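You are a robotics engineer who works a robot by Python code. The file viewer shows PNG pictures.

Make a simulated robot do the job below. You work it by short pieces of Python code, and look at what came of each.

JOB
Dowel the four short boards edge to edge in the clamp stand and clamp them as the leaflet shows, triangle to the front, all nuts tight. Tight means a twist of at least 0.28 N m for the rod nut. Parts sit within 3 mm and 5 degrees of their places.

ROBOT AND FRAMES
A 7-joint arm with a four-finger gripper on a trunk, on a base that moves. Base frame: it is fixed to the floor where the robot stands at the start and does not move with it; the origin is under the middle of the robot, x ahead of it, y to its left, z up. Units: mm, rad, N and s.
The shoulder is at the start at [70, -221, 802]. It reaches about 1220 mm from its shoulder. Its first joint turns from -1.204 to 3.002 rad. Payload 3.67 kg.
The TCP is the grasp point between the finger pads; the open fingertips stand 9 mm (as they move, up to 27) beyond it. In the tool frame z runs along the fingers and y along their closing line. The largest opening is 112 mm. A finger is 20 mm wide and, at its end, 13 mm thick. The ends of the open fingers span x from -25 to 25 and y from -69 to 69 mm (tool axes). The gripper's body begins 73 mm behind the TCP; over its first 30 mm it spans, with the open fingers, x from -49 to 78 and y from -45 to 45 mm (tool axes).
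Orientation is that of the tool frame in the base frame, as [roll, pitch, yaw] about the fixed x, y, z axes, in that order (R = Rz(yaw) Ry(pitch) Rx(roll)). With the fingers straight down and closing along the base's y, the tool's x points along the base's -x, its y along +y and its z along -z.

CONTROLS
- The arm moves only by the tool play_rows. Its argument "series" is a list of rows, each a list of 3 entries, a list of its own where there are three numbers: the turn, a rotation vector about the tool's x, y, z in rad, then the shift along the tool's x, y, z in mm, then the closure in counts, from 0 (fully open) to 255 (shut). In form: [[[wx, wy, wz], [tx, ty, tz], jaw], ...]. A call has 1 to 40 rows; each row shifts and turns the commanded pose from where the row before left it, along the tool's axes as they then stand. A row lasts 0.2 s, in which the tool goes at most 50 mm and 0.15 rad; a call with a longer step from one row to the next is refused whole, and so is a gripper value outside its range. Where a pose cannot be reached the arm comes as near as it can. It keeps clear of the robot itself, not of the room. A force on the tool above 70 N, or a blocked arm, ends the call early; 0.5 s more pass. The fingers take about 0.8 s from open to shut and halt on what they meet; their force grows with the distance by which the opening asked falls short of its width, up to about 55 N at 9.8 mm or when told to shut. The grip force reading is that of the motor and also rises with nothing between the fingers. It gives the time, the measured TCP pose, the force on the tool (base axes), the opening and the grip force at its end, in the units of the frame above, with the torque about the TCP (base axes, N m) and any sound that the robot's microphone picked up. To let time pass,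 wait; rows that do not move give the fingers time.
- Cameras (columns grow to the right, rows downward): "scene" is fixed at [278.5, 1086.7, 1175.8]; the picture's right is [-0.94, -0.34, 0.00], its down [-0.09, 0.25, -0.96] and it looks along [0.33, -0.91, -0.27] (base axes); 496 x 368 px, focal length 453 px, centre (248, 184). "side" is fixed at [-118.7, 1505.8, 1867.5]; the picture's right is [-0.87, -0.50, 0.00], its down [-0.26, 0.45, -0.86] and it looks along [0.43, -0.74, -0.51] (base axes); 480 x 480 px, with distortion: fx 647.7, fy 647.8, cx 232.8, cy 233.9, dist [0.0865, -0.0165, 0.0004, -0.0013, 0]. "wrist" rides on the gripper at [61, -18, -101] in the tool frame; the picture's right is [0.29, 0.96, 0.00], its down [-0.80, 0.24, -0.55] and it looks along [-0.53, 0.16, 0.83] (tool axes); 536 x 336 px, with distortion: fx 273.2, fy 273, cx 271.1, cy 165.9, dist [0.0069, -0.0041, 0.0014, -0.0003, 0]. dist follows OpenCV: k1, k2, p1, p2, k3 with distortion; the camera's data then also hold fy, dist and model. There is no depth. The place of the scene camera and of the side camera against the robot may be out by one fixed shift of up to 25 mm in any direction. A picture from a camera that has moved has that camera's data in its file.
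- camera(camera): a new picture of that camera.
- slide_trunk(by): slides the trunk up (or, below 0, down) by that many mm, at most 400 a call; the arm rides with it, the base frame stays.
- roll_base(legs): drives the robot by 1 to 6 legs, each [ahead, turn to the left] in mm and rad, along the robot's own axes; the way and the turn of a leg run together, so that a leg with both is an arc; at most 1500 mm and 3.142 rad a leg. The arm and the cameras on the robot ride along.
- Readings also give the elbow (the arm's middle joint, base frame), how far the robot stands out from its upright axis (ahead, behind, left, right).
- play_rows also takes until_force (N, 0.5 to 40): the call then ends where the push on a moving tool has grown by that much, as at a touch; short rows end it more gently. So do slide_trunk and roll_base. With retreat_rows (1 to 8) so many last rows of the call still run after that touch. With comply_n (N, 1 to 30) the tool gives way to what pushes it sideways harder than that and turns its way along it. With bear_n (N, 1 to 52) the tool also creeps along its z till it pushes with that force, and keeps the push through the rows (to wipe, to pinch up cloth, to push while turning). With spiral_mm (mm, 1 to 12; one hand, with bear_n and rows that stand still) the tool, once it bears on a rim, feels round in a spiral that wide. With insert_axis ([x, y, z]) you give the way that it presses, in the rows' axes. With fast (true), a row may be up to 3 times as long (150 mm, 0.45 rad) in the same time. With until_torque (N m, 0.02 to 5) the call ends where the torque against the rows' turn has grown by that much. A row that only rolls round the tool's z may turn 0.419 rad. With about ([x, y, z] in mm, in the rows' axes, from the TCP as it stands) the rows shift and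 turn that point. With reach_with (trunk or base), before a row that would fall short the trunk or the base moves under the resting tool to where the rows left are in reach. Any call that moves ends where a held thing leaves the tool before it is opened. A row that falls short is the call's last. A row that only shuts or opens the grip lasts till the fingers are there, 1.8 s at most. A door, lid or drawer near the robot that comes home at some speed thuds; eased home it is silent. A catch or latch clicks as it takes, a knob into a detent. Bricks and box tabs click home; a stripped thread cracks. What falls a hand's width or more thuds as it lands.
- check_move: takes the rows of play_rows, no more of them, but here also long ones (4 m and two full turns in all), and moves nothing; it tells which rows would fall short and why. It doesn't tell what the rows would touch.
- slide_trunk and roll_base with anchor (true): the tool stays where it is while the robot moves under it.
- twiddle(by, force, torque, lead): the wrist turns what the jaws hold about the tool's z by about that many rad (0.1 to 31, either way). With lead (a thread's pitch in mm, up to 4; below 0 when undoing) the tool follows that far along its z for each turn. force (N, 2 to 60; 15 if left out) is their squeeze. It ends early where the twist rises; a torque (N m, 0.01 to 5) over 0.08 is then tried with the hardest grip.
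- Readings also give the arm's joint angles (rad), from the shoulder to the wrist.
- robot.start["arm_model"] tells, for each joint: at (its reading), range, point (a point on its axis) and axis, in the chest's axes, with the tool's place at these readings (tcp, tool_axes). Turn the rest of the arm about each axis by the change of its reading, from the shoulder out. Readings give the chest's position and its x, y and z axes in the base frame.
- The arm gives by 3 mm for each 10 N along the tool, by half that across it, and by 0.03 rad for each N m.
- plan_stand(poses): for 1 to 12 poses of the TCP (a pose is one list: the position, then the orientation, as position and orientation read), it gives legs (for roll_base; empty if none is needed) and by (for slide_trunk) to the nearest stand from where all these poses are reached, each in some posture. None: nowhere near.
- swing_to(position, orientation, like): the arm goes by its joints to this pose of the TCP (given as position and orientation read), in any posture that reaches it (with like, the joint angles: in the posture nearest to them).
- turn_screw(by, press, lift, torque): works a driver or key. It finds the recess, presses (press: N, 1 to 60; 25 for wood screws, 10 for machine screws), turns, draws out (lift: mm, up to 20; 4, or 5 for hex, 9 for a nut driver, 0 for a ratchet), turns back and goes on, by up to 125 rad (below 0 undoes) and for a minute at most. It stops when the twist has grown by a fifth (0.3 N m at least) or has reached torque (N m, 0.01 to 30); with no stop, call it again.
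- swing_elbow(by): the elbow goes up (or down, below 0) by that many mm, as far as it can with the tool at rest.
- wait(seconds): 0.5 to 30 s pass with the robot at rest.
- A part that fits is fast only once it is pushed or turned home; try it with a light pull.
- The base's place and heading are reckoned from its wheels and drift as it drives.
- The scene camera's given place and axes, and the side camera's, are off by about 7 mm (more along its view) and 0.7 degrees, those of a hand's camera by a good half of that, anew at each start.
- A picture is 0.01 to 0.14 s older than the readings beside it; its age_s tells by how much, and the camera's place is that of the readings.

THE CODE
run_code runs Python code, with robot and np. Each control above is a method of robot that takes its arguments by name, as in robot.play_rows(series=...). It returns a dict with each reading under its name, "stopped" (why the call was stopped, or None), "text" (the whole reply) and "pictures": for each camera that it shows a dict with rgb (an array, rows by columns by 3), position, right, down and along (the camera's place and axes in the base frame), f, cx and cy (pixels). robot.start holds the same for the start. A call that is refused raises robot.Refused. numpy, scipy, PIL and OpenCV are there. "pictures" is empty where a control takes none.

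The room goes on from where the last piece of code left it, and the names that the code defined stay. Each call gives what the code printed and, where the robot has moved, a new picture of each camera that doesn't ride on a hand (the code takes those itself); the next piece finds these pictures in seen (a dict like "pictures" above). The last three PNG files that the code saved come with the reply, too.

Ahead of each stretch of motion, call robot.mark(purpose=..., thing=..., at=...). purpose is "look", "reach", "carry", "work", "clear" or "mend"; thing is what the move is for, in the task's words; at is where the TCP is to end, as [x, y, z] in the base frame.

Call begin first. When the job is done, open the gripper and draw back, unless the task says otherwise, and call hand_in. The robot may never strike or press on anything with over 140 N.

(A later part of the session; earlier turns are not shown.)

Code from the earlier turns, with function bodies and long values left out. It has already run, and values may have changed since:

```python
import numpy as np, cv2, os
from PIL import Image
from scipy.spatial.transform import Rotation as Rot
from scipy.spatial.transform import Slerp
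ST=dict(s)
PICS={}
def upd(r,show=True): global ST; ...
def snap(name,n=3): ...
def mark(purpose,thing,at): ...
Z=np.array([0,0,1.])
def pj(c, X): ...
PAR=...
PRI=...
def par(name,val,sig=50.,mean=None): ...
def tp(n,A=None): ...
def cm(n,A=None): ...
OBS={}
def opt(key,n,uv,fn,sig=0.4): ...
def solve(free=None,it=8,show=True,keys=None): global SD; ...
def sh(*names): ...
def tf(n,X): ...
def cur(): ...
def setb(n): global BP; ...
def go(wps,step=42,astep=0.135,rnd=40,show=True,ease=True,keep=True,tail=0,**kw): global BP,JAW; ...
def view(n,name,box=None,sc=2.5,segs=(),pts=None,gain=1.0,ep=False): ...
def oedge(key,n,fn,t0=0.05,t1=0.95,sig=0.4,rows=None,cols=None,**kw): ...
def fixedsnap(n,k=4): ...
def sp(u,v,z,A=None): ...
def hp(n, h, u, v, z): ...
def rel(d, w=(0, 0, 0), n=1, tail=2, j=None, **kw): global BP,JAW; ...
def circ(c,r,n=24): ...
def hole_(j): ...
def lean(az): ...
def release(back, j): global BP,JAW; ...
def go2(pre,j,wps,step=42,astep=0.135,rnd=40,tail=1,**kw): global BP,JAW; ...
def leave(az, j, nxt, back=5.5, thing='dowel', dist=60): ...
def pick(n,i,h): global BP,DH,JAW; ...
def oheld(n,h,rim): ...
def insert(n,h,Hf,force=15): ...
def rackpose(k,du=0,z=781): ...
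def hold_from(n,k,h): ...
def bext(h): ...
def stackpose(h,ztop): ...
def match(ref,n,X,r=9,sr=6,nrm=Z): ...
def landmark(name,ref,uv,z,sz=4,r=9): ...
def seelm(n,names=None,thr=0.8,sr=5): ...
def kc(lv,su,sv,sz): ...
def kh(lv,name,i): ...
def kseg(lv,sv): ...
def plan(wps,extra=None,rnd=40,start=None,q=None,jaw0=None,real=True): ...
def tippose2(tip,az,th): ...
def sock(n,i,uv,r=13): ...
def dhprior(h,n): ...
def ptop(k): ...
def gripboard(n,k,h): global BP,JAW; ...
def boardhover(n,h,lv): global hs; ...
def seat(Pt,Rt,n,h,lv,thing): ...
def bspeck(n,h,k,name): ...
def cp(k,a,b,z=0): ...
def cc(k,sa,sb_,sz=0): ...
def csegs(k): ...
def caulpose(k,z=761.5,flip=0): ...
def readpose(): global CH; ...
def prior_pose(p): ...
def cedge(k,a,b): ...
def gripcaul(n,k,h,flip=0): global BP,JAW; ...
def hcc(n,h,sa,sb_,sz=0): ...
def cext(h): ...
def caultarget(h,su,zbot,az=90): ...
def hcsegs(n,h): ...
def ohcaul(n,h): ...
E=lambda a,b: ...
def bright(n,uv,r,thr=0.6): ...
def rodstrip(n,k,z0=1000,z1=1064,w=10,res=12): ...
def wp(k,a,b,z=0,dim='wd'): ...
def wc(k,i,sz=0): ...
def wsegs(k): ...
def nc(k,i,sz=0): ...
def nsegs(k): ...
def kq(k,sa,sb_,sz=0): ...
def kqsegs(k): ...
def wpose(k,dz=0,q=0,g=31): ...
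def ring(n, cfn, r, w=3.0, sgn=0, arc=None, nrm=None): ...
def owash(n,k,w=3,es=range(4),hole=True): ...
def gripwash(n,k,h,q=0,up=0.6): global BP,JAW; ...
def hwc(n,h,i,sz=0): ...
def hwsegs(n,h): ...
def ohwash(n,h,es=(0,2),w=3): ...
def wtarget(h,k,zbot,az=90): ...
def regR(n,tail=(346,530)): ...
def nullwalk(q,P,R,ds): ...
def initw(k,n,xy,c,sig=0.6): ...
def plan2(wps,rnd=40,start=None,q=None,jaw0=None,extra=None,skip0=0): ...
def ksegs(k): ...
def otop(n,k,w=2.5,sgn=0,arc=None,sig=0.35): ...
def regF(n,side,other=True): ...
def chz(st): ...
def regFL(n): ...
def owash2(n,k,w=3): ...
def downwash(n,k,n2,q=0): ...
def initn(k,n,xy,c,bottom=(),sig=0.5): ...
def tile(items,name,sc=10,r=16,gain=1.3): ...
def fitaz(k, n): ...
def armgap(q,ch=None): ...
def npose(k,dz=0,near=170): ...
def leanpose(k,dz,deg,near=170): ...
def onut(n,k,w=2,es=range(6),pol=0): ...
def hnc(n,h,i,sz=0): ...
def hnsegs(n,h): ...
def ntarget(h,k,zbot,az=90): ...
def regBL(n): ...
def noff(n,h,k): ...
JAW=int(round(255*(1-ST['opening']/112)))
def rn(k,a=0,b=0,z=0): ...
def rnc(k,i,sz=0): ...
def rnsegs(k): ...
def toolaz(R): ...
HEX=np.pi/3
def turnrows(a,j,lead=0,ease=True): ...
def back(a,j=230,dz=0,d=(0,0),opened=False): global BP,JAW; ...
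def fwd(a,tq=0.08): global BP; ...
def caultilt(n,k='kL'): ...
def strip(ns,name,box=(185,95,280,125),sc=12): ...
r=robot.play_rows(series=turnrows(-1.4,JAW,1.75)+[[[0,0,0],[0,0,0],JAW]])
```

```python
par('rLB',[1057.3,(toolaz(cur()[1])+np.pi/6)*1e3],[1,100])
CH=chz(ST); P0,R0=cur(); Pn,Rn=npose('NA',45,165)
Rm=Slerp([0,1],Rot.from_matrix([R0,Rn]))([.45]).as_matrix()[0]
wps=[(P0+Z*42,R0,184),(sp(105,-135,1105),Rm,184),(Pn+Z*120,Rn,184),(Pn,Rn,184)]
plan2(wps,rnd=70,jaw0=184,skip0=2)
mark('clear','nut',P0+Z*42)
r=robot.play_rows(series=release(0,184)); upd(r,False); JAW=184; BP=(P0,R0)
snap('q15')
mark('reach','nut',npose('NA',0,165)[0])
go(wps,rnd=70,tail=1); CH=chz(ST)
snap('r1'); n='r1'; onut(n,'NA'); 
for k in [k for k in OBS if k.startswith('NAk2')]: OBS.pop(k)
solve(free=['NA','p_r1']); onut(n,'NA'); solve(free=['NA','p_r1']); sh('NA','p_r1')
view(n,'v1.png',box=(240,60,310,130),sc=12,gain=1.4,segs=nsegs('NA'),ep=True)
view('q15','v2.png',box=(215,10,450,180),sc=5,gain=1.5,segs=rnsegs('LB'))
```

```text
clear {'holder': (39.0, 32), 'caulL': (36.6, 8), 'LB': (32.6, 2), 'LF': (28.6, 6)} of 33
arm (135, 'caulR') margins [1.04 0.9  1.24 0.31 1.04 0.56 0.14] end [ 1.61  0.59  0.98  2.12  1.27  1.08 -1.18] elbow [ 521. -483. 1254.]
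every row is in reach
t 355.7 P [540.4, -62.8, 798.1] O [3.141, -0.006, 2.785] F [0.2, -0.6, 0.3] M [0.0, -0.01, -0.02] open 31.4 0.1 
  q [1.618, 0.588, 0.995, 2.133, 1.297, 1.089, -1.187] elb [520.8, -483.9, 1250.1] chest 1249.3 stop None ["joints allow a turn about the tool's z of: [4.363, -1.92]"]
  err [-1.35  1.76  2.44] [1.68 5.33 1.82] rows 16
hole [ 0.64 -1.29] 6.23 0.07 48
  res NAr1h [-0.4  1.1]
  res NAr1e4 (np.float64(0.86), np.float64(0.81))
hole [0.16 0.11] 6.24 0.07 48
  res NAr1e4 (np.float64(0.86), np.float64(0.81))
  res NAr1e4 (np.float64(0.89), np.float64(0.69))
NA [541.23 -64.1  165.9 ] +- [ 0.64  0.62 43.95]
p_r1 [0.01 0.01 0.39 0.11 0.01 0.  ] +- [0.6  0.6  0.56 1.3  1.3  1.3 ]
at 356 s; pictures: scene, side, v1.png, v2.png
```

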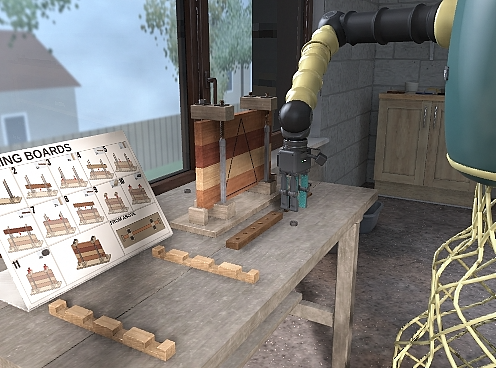

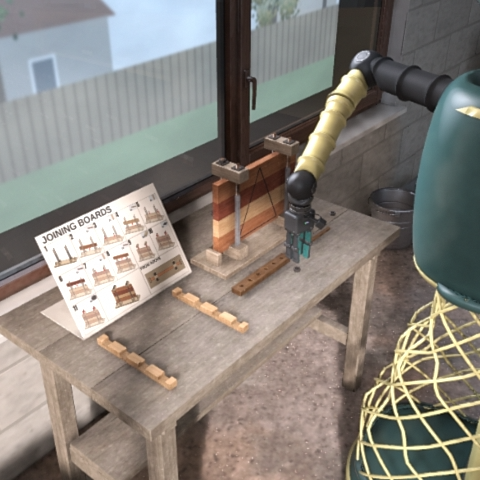

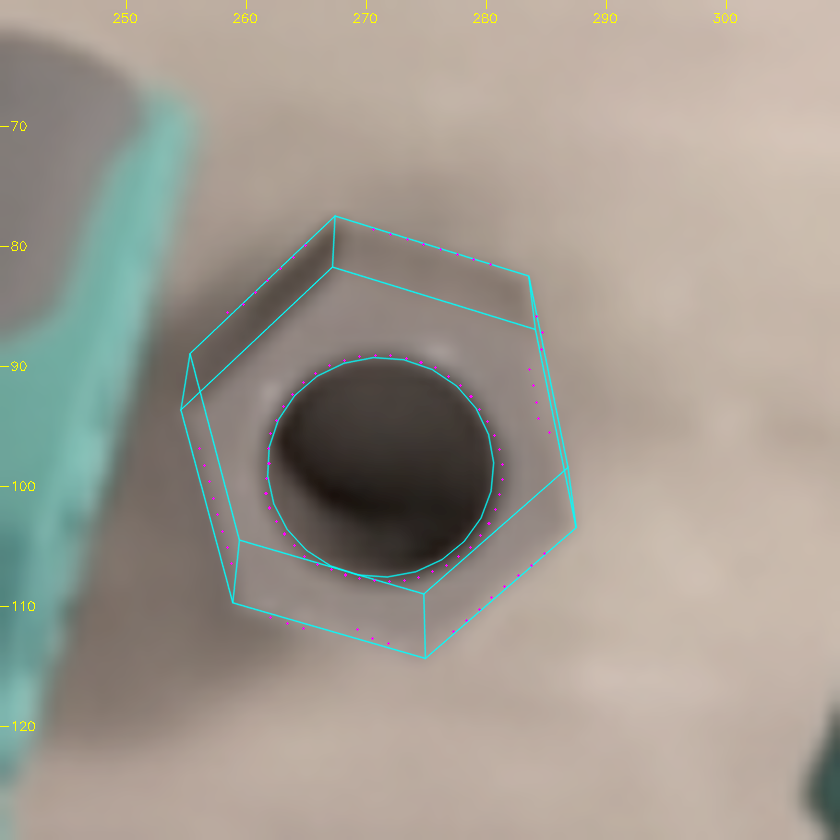

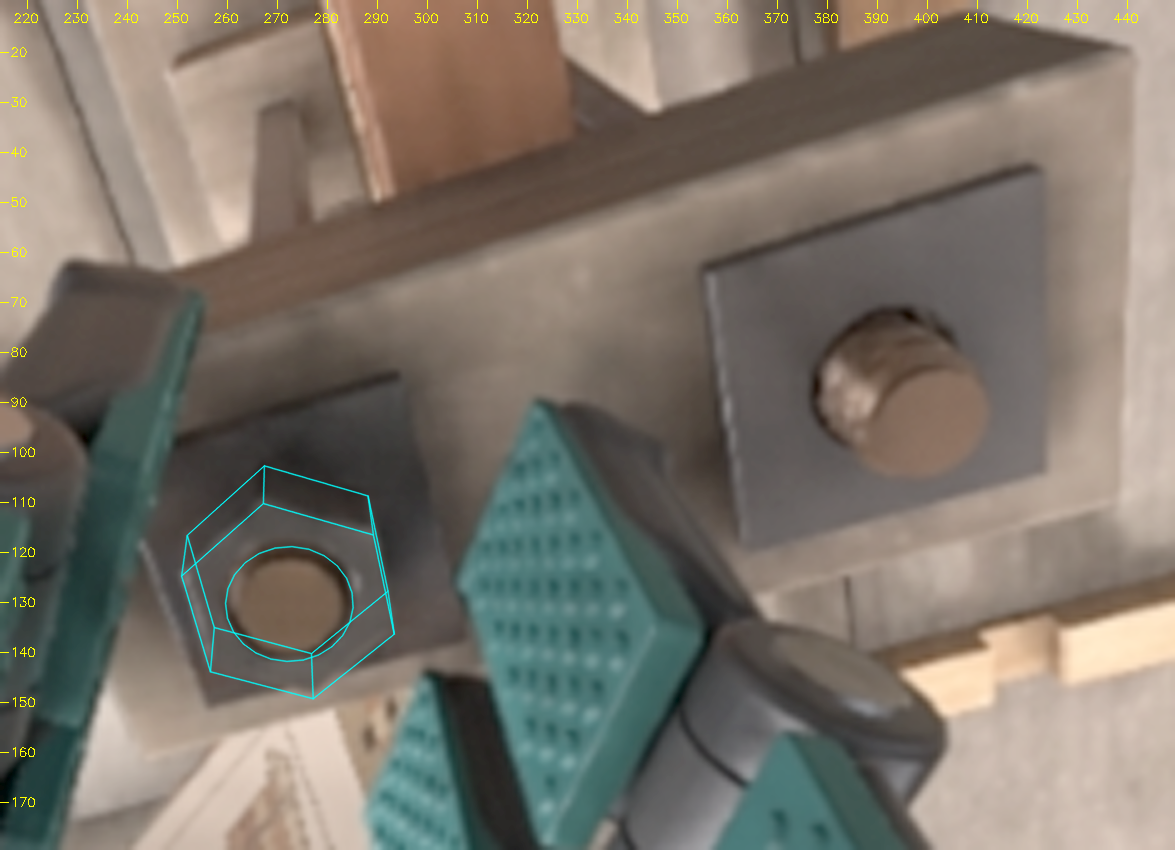

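```python
def downnut(n,k,n2,near):
    setb(n); P,R=npose(k,0,near)
    go([(P+Z*12,R,184)],step=22,ease=False,show=False)
    global BP; BP=(P+Z*12,R)
    r=go([(P,R,184)],step=4.5,until_force=3,tail=1)
    snap(n2); onut(n2,k); solve(free=[k,'p_'+n,'p_'+n2],show=1.5); Pq,Rq=tp(n2); t=Rq.T@(wp(k,0,0,0,'nd')(PAR)-Pq); w=Rot.from_matrix(Rq.T@npose(k,0,near)[1]).as_rotvec(); print(Pq,t,w*1e3)
    view(n2,'v1.png',box=(215,60,345,190),sc=6,gain=1.4,segs=nsegs(k)); return t,w
def gripnut(t,w,h,n):
    global JAW,BP
    r=robot.play_rows(series=[[[0,0,round(float(w[2]),4)],[round(.6*t[0],2),round(.6*t[1],2),0],198],[[0,0,0],[0,0,0],222],[[0,0,0],[0,0,0],255]]); upd(r); JAW=255; BP=None
    snap(n); par(h,[-.15,0,t[2],0,0,0],[.5,.3,.6,15,15,150])
    view(n,'v2.png',box=(235,85,315,165),sc=9,gain=1.6,segs=hnsegs(n,h))
t,w=downnut('r1','NA','r2',165)
assert np.hypot(*t[:2])<2.5 and 20.3<t[2]<23 and abs(w[2])<0.12
gripnut(t,w,'hnA','r3')
```

```text
t 357.6 P [541.1, -65.1, 750.0] O [3.138, 0.001, 2.786] F [-1.0, -0.7, 0.6] M [0.01, 0.01, 0.01] open 31.4 0.0 
  q [1.562, 0.567, 0.955, 2.086, 1.223, 1.042, -1.171] elb [524.4, -476.8, 1222.6] chest 1249.2 stop None ["joints allow a turn about the tool's z of: [4.363, -1.92]"]
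  err [-0.04 -1.06 -0.31] [ 2.78 -2.11  2.82] rows 5
hole [0.82 0.47] 6.33 0.06 48
  res NAr1e4 (np.float64(0.98), np.float64(0.7))
[541.38 -65.59 750.83] [ 0.57  1.54 21.65] [3.43 0.93 3.92]
t 358.6 P [542.1, -64.0, 750.3] O [3.136, 0.0, 2.776] F [1.1, 0.4, -0.4] M [0.0, -0.02, 0.0] open 16.0 54.0 
  q [1.562, 0.565, 0.958, 2.084, 1.225, 1.042, -1.162] elb [525.9, -477.2, 1220.7] chest 1249.2 stop None ['mean force: [-0.21, 0.19, 0.15]', "joints allow a turn about the tool's z of: [4.363, -4.887]"]
at 359 s; pictures: scene, side, v1.png, v2.png
```

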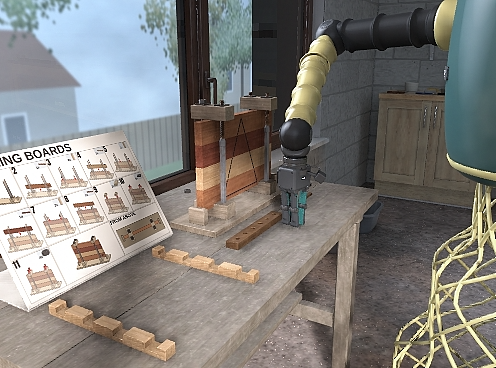

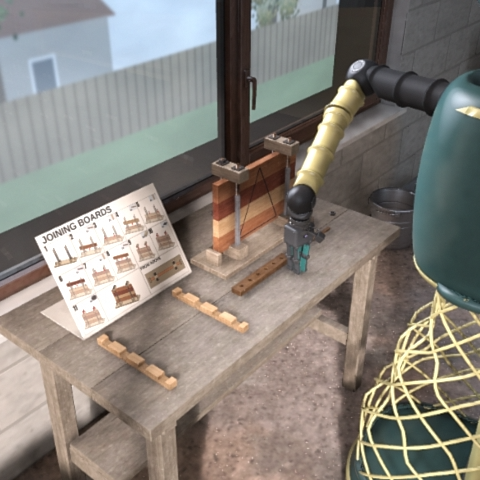

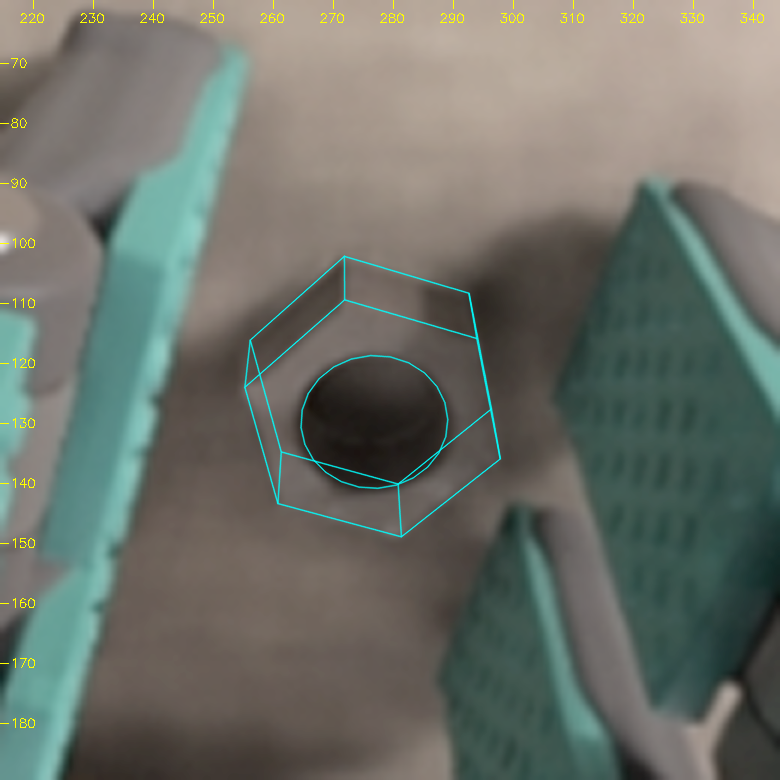

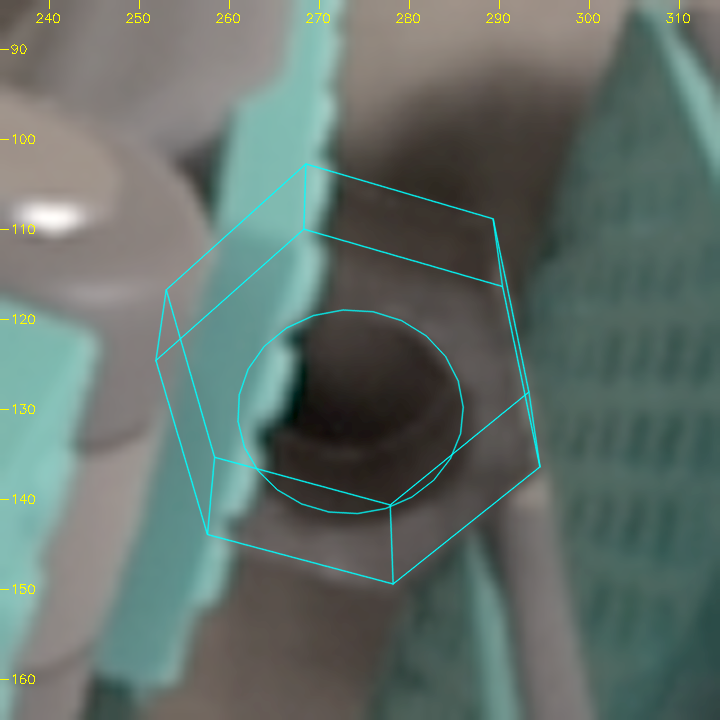

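```python
def fitheld(n,h):
    u,r_,s_,m_=ring(n,hp(n,h,0,0,0),6.25,2,sgn=1,arc=(-70,150)); opt(h+n,n,u,hp(n,h,0,0,0),0.4); PRI[h]=(PRI[h][0],np.array([.12,.15,1.5,15,15,150])); solve(free=[h]); print(h,PAR[h][:3])
fitheld('r3','hnA')
CH=chz(ST); P0,R0=cur(); Pt,Rt=ntarget('hnA','LF',1070)
wps=[(P0+Z*110,R0),(sp(110,-130,1125),Rt),(Pt+Z*38,Rt),(Pt,Rt)]
plan2(wps,rnd=50)
mark('carry','nut',ntarget('hnA','LF',1056)[0])
go(wps,rnd=50,tail=1)
snap('r4'); n='r4'
view(n,'v1.png',segs=hnsegs(n,'hnA')+ksegs('kL')+rnsegs('LB'))
```

```text
hnA [-0.14  0.13 20.13]
clear {'table': (18.7, 0), 'holder': (21.9, 0), 'caulL': (29.6, 34), 'LB': (34.1, 34), 'LF': (15.1, 34)} of 35
arm (125, 'caulR') margins [0.99 0.91 1.28 0.33 0.98 0.59 1.21] end [ 1.92  0.51  1.26  1.76  1.85  1.39 -1.79] elbow [ 516. -447. 1399.]
every row is in reach
t 362.3 P [732.1, -23.8, 1099.1] O [-3.141, 0.004, 2.959] F [0.1, 0.6, -0.8] M [0.01, -0.01, -0.02] open 16.0 54.9 
  q [1.909, 0.513, 1.255, 1.763, 1.833, 1.379, -1.78] elb [515.5, -445.2, 1400.9] chest 1257.2 stop None ["joints allow a turn about the tool's z of: [5.411, -1.222]"]
  err [ 0.14 -0.07 -0.55] [-1.39 -3.38 -2.38] rows 16
at 362 s; pictures: scene, side, v1.png
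```

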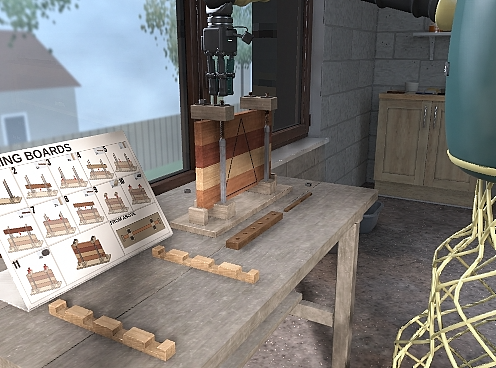

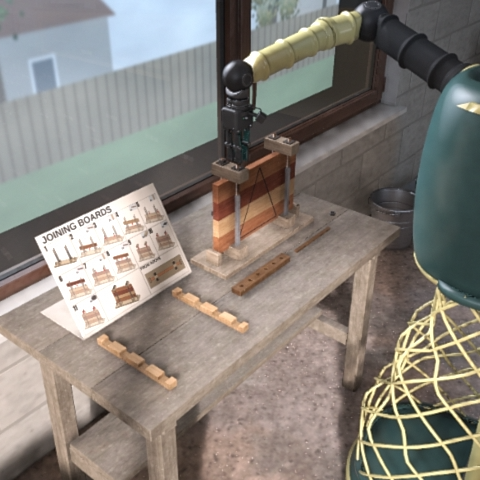

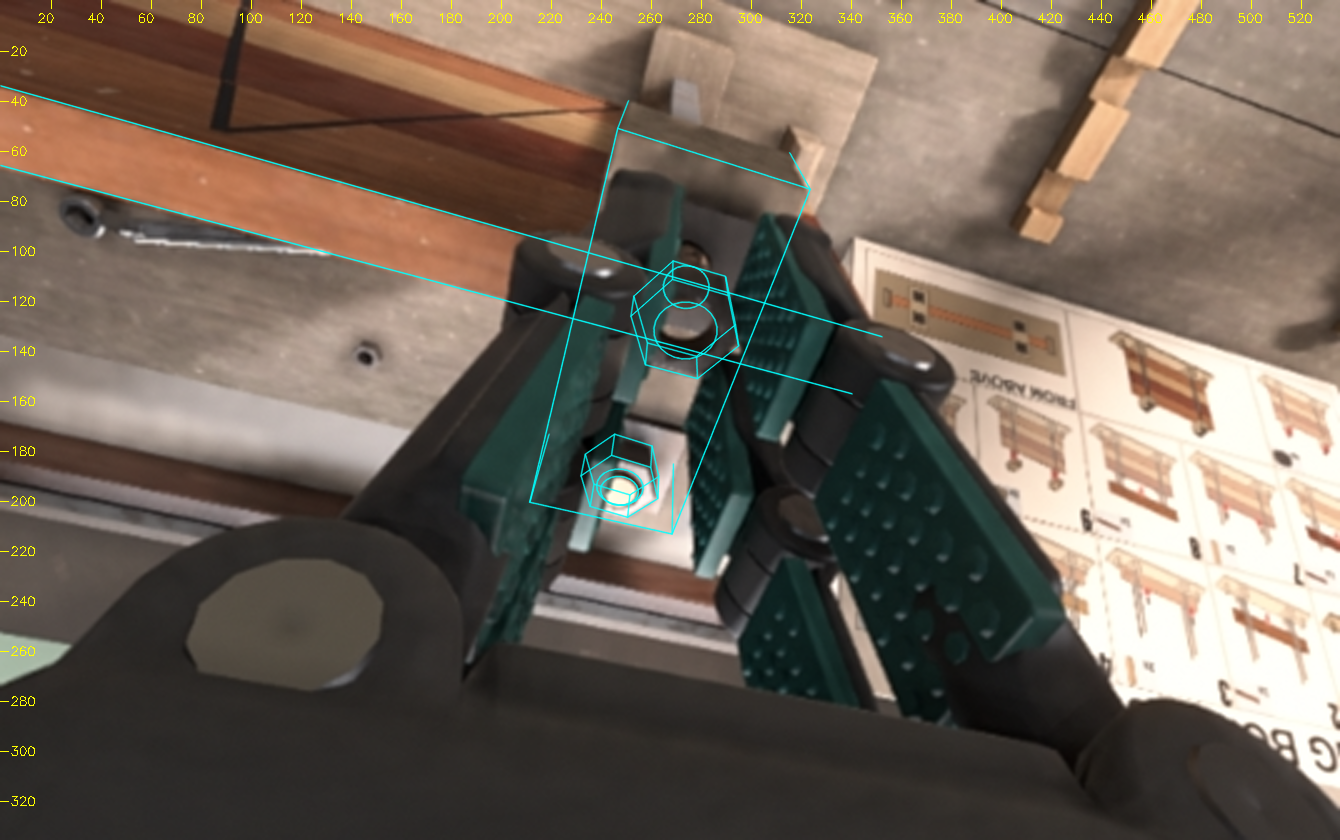

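```python
n='r4'
def regFL2(n):
    oedge(n+'e1',n,kseg(3,1),0.02,0.98,cols=(135,198),w=4); oedge(n+'e2',n,kseg(3,-1),0.02,0.98,cols=(6,205),w=4)
    oedge(n+'e1b',n,kseg(3,1),0.02,0.98,cols=(6,40),w=3)
    otop(n,'LB',w=1.5,sgn=-1,sig=0.5)
regFL2(n); solve(free=['p_r4']); sh('p_r4'); noff(n,'hnA','LF')
ims=[]
for m,h in(('q4','hnC'),('r4','hnA')):
    view(m,'v1.png',box=(255,92,300,155),sc=13,gain=1.7,segs=circ(hp(m,'hnC',0,0,0)(PAR),6.25)+circ(hp(m,'hnC',0,0,-9.5)(PAR),6.1)); ims.append(np.array(Image.open('v1.png')))
Image.fromarray(np.hstack(ims)).save('v1.png')
view(n,'v2.png',box=(225,160,280,220),sc=12,segs=circ(PAR['tLB'],5),ep=True)
```

```text
LB [-0.57  0.18] 4.76 0.09 34
p_r4 [-0.13  0.3  -0.02  0.35 -0.04 -0.62] +- [0.3  0.29 0.48 1.24 1.27 1.07]
r4 nut bottom [ 129.87  -30.05 1069.59] to rod (u,v) -0.22 -0.42
at 362 s; pictures: v1.png, v2.png
```

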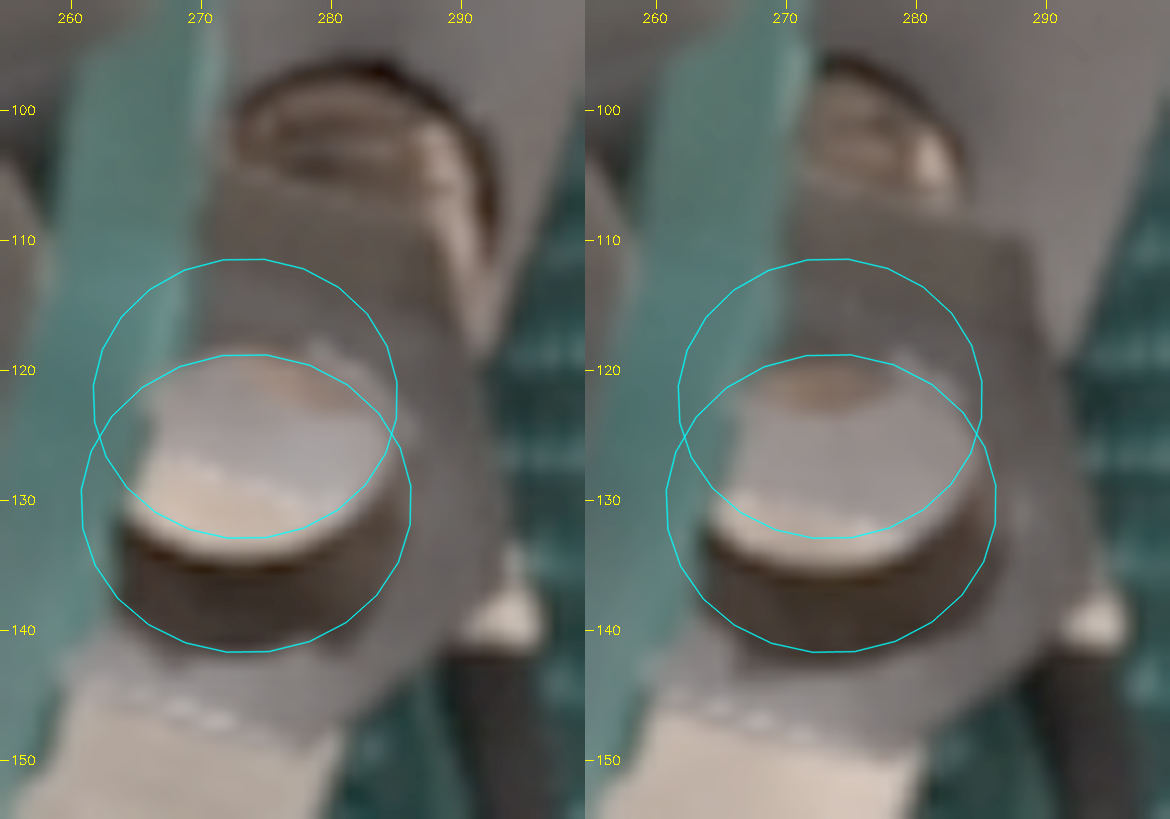

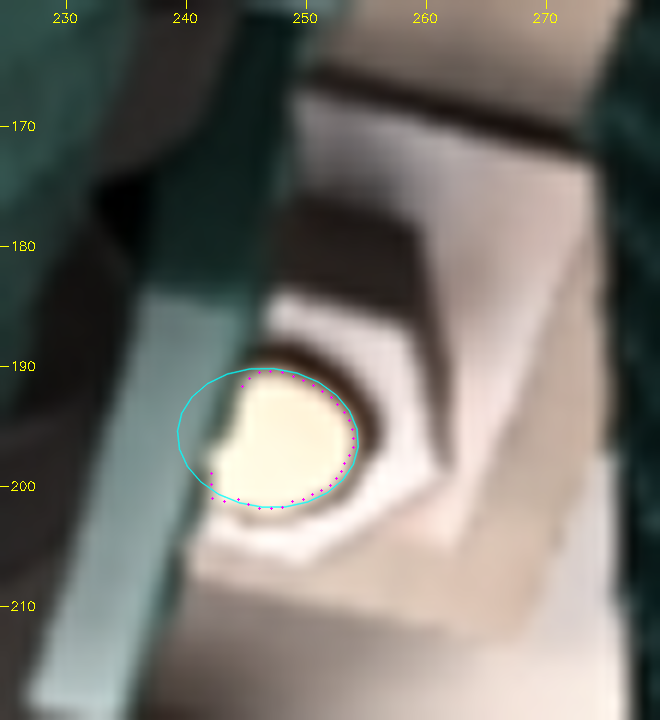

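```python
PAR['hnA'][:3]=[-0.15,0,20.9]; OBS.pop('hnAr3'); W,d=noff('r4','hnA','LF')
mark('work','nut',ntarget('hnA','LF',1047)[0])
setb('r4'); P,R=cur()
r=go([(P-Z*(W[2]-1061),R)],step=4.5,ease=False,show=False,until_force=4)
if not r['stopped']: r=rel(-Z*7.5,n=6,tail=1,until_force=4)
snap('r5'); n='r5'; regFL2(n); solve(free=['p_r5']); W,d=noff(n,'hnA','LF')
view(n,'v1.png',box=(245,75,320,160),sc=10,gain=1.6,segs=hnsegs(n,'hnA')+circ(PAR['tLF'],5))
```

```text
r4 nut bottom [ 129.74  -30.04 1068.81] to rod (u,v) -0.09 -0.43
t 364.7 P [733.0, -22.0, 1084.5] O [-3.14, 0.001, 2.958] F [-0.5, 1.7, 1.2] M [-0.07, 0.09, 0.02] open 16.0 53.9 
  q [1.895, 0.51, 1.246, 1.763, 1.822, 1.365, -1.777] elb [522.4, -445.5, 1398.3] chest 1257.2 stop stopped in row 6: the force on the tool changed by as much as was asked; the commanded pose now lies on the row's line, as far along as the tool got ["joints allow a turn about the tool's z of: [5.411, -1.222]", "stopped in row 6: the force on the tool changed by as much as was asked; the commanded pose now lies on the row's line, as far along as the tool got"]
LB [ 0.87 -1.34] 4.77 0.06 39
r5 nut bottom [ 129.86  -29.84 1054.7 ] to rod (u,v) -0.22 -0.63
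at 365 s; pictures: scene, side, v1.png
```

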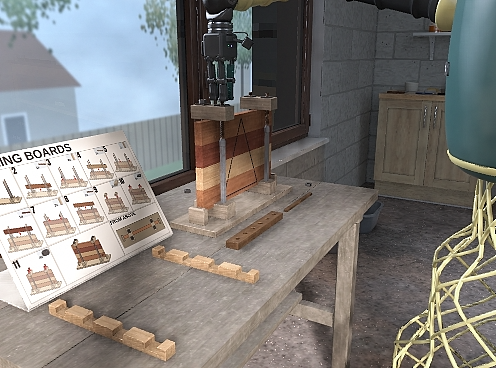

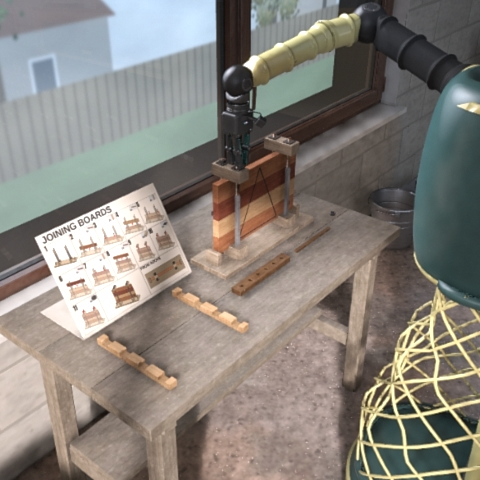

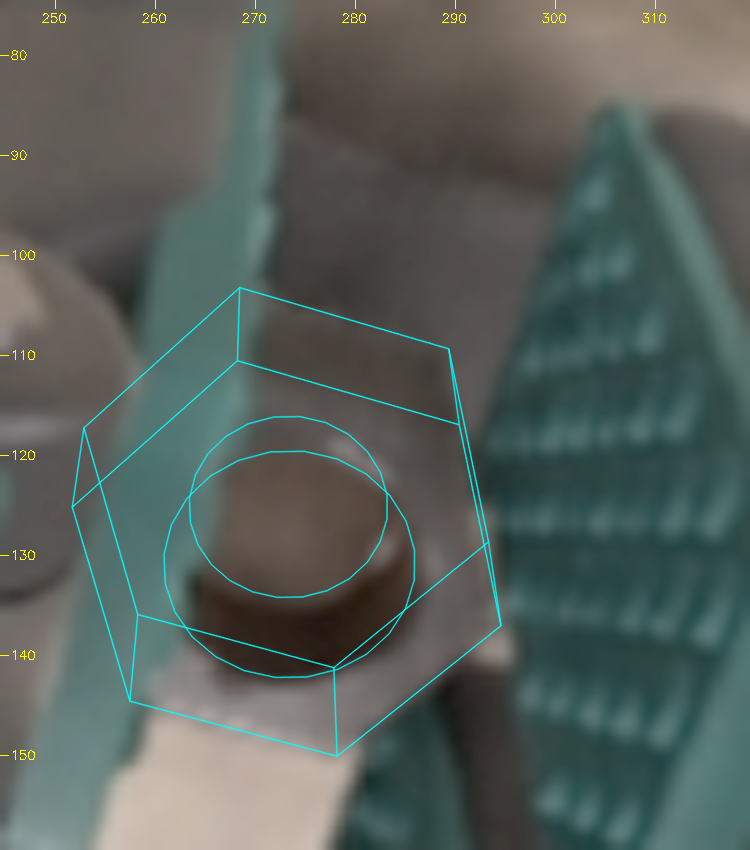

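```python
def start():
    global BP
    r=robot.play_rows(series=[[[0,0,0.4],[0,0,0],255]]*12,bear_n=4,until_torque=0.15); upd(r); BP=None; return r
r=start(); snap('r6'); tot=4.8
assert not r['stopped']
for i in range(3):
    back(5*HEX,dz=-2.4 if i==0 else 0)
    assert 15<ST['opening']<17.5
    snap('r7%d'%i)
    r,t=fwd(5*HEX,0.1); tot+=t
    if r['stopped']: break
print(tot); snap('r8'); fixedsnap('r8')
tile([(n,tf(n,[0,0,21.6])(PAR),[]) for n in('r5','r70','r71','r72','r8') if n in PICS],'v1.png',r=22,sc=6,gain=1.9)
```

```text
t 368.8 P [731.6, -22.8, 1084.2] O [-3.138, -0.001, -1.845] F [-0.2, -0.1, 4.1] M [0.15, 0.08, -0.01] open 16.0 54.6 
  q [2.314, 0.22, 0.639, 1.765, 2.347, 0.902, 2.745] elb [465.4, -313.3, 1581.9] chest 1257.7 stop None ["joints allow a turn about the tool's z of: [0.524, -5.934]"]
Traceback (most recent call last):
  File "code166", line 7, in <module>
    back(5*HEX,dz=-2.4 if i==0 else 0)
    ~~~~^^^^^^^^^^^^^^^^^^^^^^^^^^^^^^
  File "code155", line 10, in back
    r=robot.play_rows(series=rows); upd(r,False); JAW=j; BP=None
Refused: row 2 steps farther than a row can; nothing moved
at 369 s; pictures: scene, side
```

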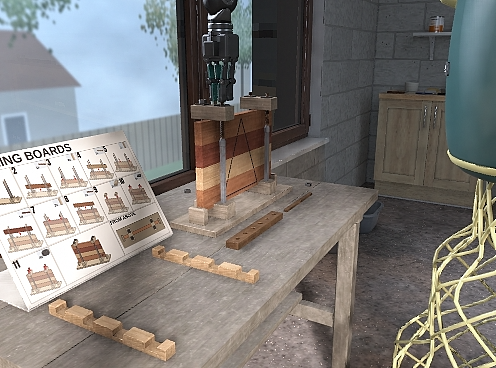

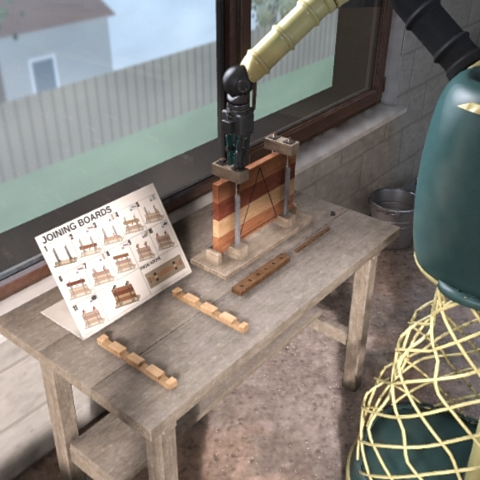

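```python
def back(a,j=230,dz=0,opened=False,unload=0):
    global JAW,BP
    rows=([[[0,0,0],[0,0,-unload],JAW]] if unload else [])+([] if opened else [[[0,0,0],[0,0,0],190]]); T=turnrows(-a,190)
    for t in T[:4]: t[1][2]=round(dz/4,3)
    rows+=T+[[[0,0,0],[0,0,0],190],[[0,0,0],[0,0,0],j]]
    r=robot.play_rows(series=rows); upd(r,False); JAW=j; BP=None
    print('back t',r['time'],'open',r['opening'],r['grip_force'],'F',r['force'],'M',r['moment'],'z',r['position'][2],'q7',r['joint angles'][6],r['stopped']); return r
for i in range(3):
    back(5*HEX,dz=-1.0 if i==0 else 0,unload=1.6 if i==0 else 0)
    assert 15<ST['opening']<17.5
    snap('r7%d'%i)
    r,t=fwd(5*HEX,0.1); tot+=t
    if r['stopped']: break
print(tot); snap('r8'); fixedsnap('r8')
tile([(n,tf(n,[0,0,21.6])(PAR),circ(tf(n,[-.15,0,21.6])(PAR),6.25)) for n in('r5','r70','r71','r72','r8') if n in PICS],'v1.png',r=19,sc=7,gain=1.9)
```

```text
back t 372.9 open 16.0 24.7 F [-1.4, -1.1, 0.3] M [-0.03, 0.06, 0.05] z 1084.3 q7 -2.215 None
fwd t 376.0 turned 5.244 open 16.0 F [-0.2, -2.5, -0.5] M [-0.01, 0.01, 0.0] z 1082.9 q [2.307, 0.227, 0.651, 1.765, 2.339, 0.911, 2.752] None None
back t 380.1 open 16.0 22.6 F [-2.5, 1.1, 2.0] M [0.0, 0.01, 0.02] z 1084.0 q7 -2.215 None
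fwd t 383.1 turned 5.247 open 16.0 F [0.2, -2.5, 1.6] M [-0.03, 0.01, 0.02] z 1082.6 q [2.295, 0.243, 0.672, 1.765, 2.304, 0.929, 2.777] None None
back t 387.1 open 16.0 22.9 F [-2.7, 0.2, 0.3] M [0.03, 0.09, 0.0] z 1083.0 q7 -2.218 None
fwd t 390.2 turned 5.245 open 16.0 F [-0.4, -0.5, 0.9] M [0.03, 0.04, -0.01] z 1080.1 q [2.288, 0.25, 0.681, 1.766, 2.292, 0.93, 2.782] None None
20.536555921538756
at 390 s; pictures: scene, side, v1.png
```

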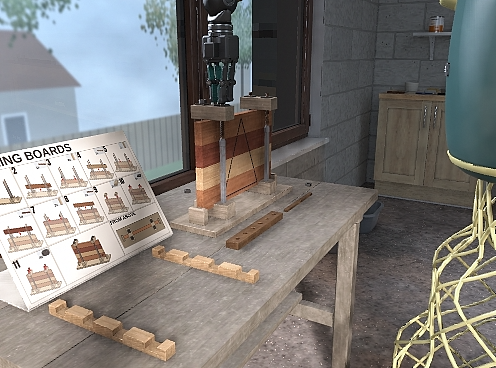

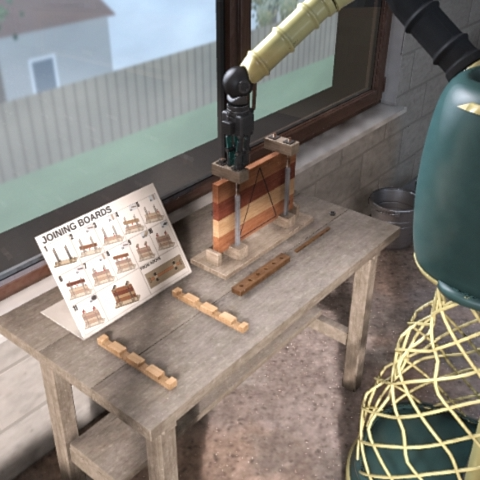

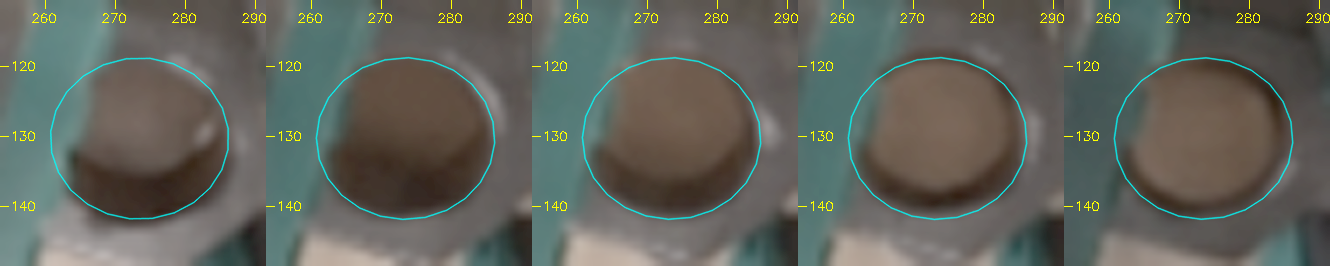

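```python
back(5*HEX); assert 15<ST['opening']<17.5
r,t=fwd(5*HEX,0.1); tot+=t; snap('r9')
assert not r['stopped']
back(4*HEX,j=255); assert 15<ST['opening']<17.5; snap('r10')
def tighten(a,tq=0.36,st=0.1):
    global BP
    y0=ST['orientation'][2]; n=int(a/st)
    r=robot.play_rows(series=[[[0,0,st],[0,0,round(1.75*st/2/np.pi,4)],255]]*n,until_torque=tq); upd(r); BP=None
    t=(y0-r['orientation'][2]+0.2)%(2*np.pi)-0.2; print('turned',round(t,3)); return r,t
r,t=tighten(4.0,0.36,0.1); tot+=t; print(tot)
snap('r11'); fixedsnap('r11')
strip(['Sp1','Sr11'],'v1.png',box=(185,92,280,124),sc=11)
view('r11','v2.png',segs=ksegs('kL'),gain=1.3)
```

```text
back t 394.2 open 16.0 21.9 F [-0.3, -1.5, 0.6] M [-0.03, 0.02, 0.01] z 1080.1 q7 -2.213 None
fwd t 397.4 turned 5.243 open 16.0 F [0.9, -1.9, -0.1] M [-0.03, -0.04, -0.02] z 1079.4 q [2.276, 0.262, 0.698, 1.765, 2.271, 0.946, 2.793] None None
back t 401.0 open 16.0 54.9 F [-1.5, -0.3, 1.0] M [-0.11, 0.03, -0.01] z 1079.7 q7 -1.176 None
t 409.4 P [732.3, -22.6, 1077.6] O [3.134, -0.002, -1.65] F [-3.5, -4.2, -0.5] M [0.0, -0.01, 0.09] open 16.0 55.3 
  q [2.244, 0.29, 0.74, 1.759, 2.227, 0.979, 2.628] elb [483.1, -347.6, 1551.7] chest 1256.9 stop None ["joints allow a turn about the tool's z of: [0.698, -5.76]"]
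turned 4.002
29.781741228718342
at 409 s; pictures: scene, side, v1.png, v2.png
```

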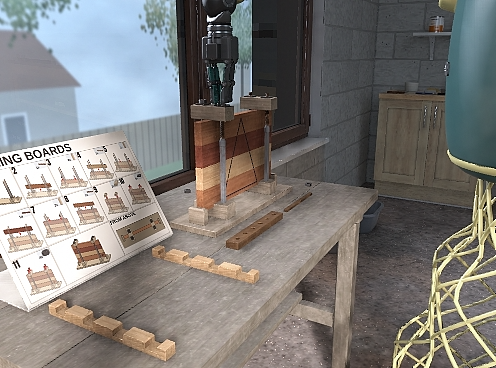

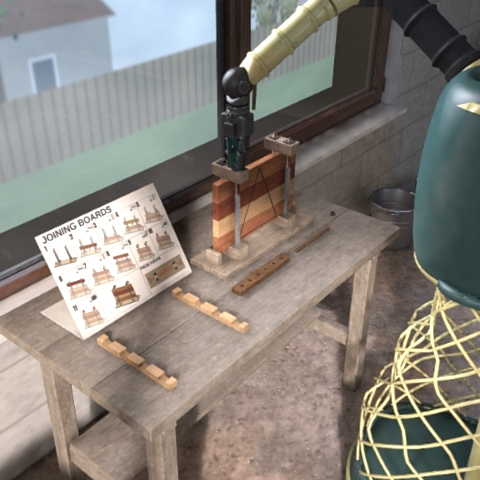

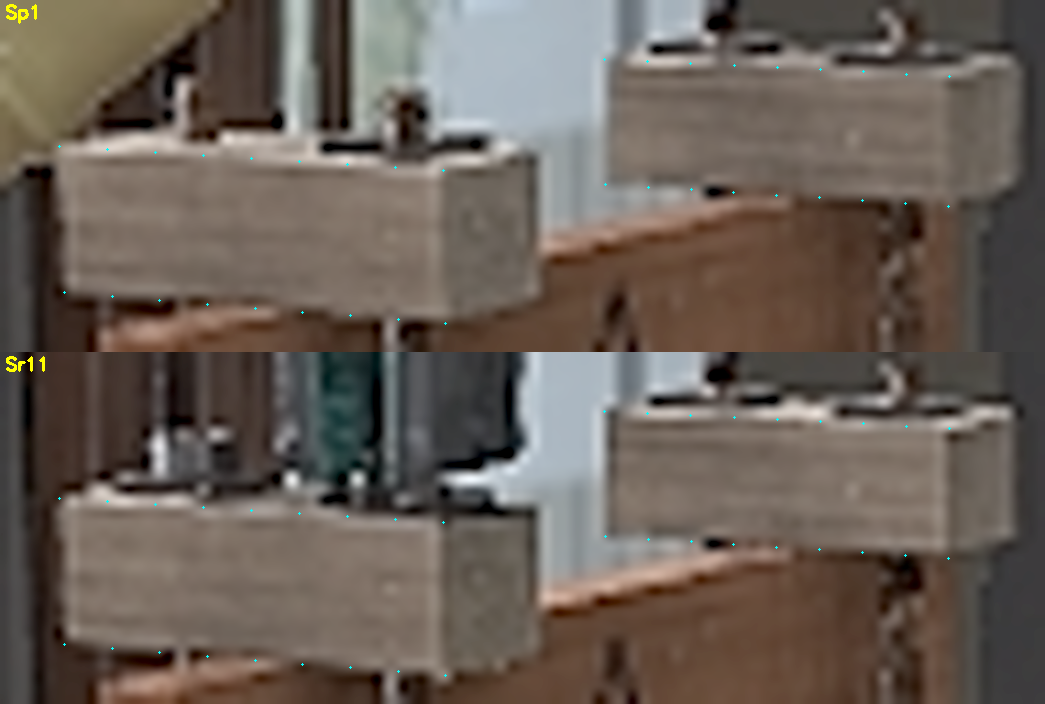

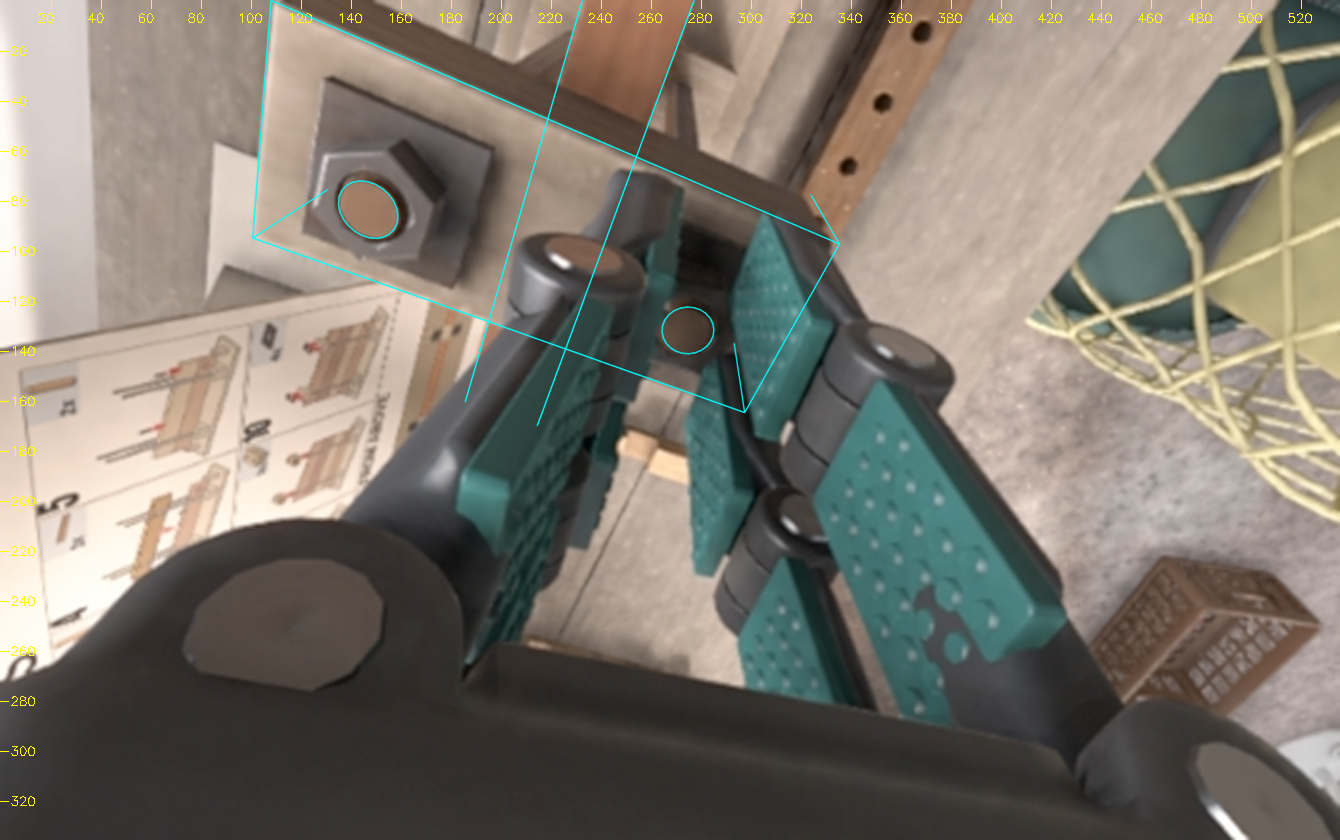

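```python
def tighten(a,tq=0.36,st=0.1,tail=2):
    global BP
    y0=ST['orientation'][2]; n=int(round(a/st))
    r=robot.play_rows(series=[[[0,0,st],[0,0,round(1.75*st/2/np.pi,4)],255]]*n+[[[0,0,0],[0,0,0],255]]*tail,until_torque=tq); upd(r); BP=None
    t=(y0-r['orientation'][2]+0.2)%(2*np.pi)-0.2; print('turned',round(t,3)); return r,t
r,t=tighten(0.4,0.28,0.1); tot+=t; print(tot)
snap('r12'); fixedsnap('r12')
tile([(n,tf(n,[0,0,21.6])(PAR),[]) for n in('r9','r10','r11','r12')],'v1.png',r=36,sc=5,gain=2.0)
```

```text
t 410.6 P [732.3, -22.6, 1077.5] O [3.138, -0.005, -2.049] F [-4.5, -1.0, -0.6] M [0.01, 0.01, 0.05] open 16.0 55.5 
  q [2.293, 0.232, 0.66, 1.761, 2.323, 0.918, 2.965] elb [474.0, -320.9, 1575.1] chest 1258.6 stop None ['mean force: [-3.37, -2.6, -0.4]', "joints allow a turn about the tool's z of: [0.349, -6.283]"]
turned 0.399
30.180741228718343
at 411 s; pictures: scene, side, v1.png
```

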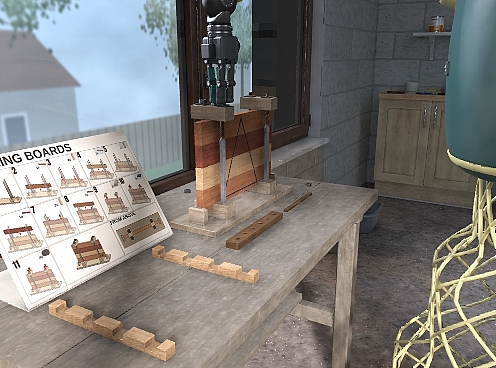

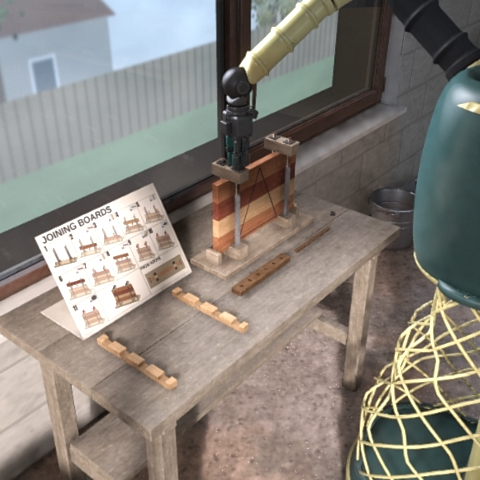

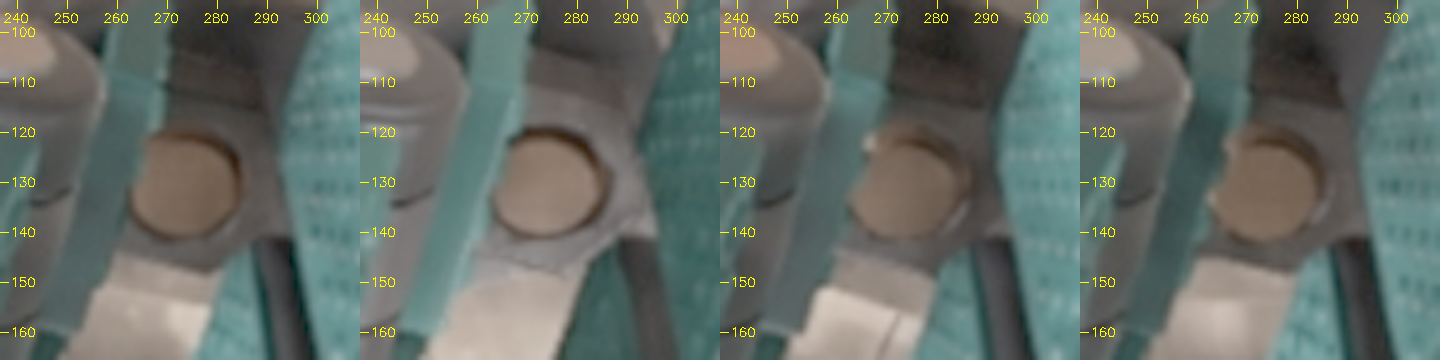

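```python
back(2*HEX,j=255); assert 15<ST['opening']<17.5
r,t=tighten(2.1,0.36,0.1,tail=0); tot+=t; print(tot)
snap('r13'); fixedsnap('r13')
strip(['Sp1','Sr11','Sr13'],'v1.png',box=(185,92,280,124),sc=11)
view('r13','v2.png',segs=ksegs('kL'),gain=1.3)
```

```text
back t 413.3 open 16.0 55.4 F [-2.6, -2.2, -0.7] M [-0.04, 0.04, 0.04] z 1079.9 q7 1.066 None
t 418.6 P [731.7, -22.6, 1079.4] O [3.139, -0.003, -2.043] F [-1.6, 1.1, -0.5] M [0.0, 0.09, 0.25] open 16.0 55.0 
  q [2.295, 0.234, 0.66, 1.761, 2.321, 0.918, 2.962] elb [469.8, -322.3, 1574.1] chest 1256.8 stop None ["joints allow a turn about the tool's z of: [0.349, -6.283]"]
turned 2.084
32.26474122871834
at 419 s; pictures: scene, side, v1.png, v2.png
```

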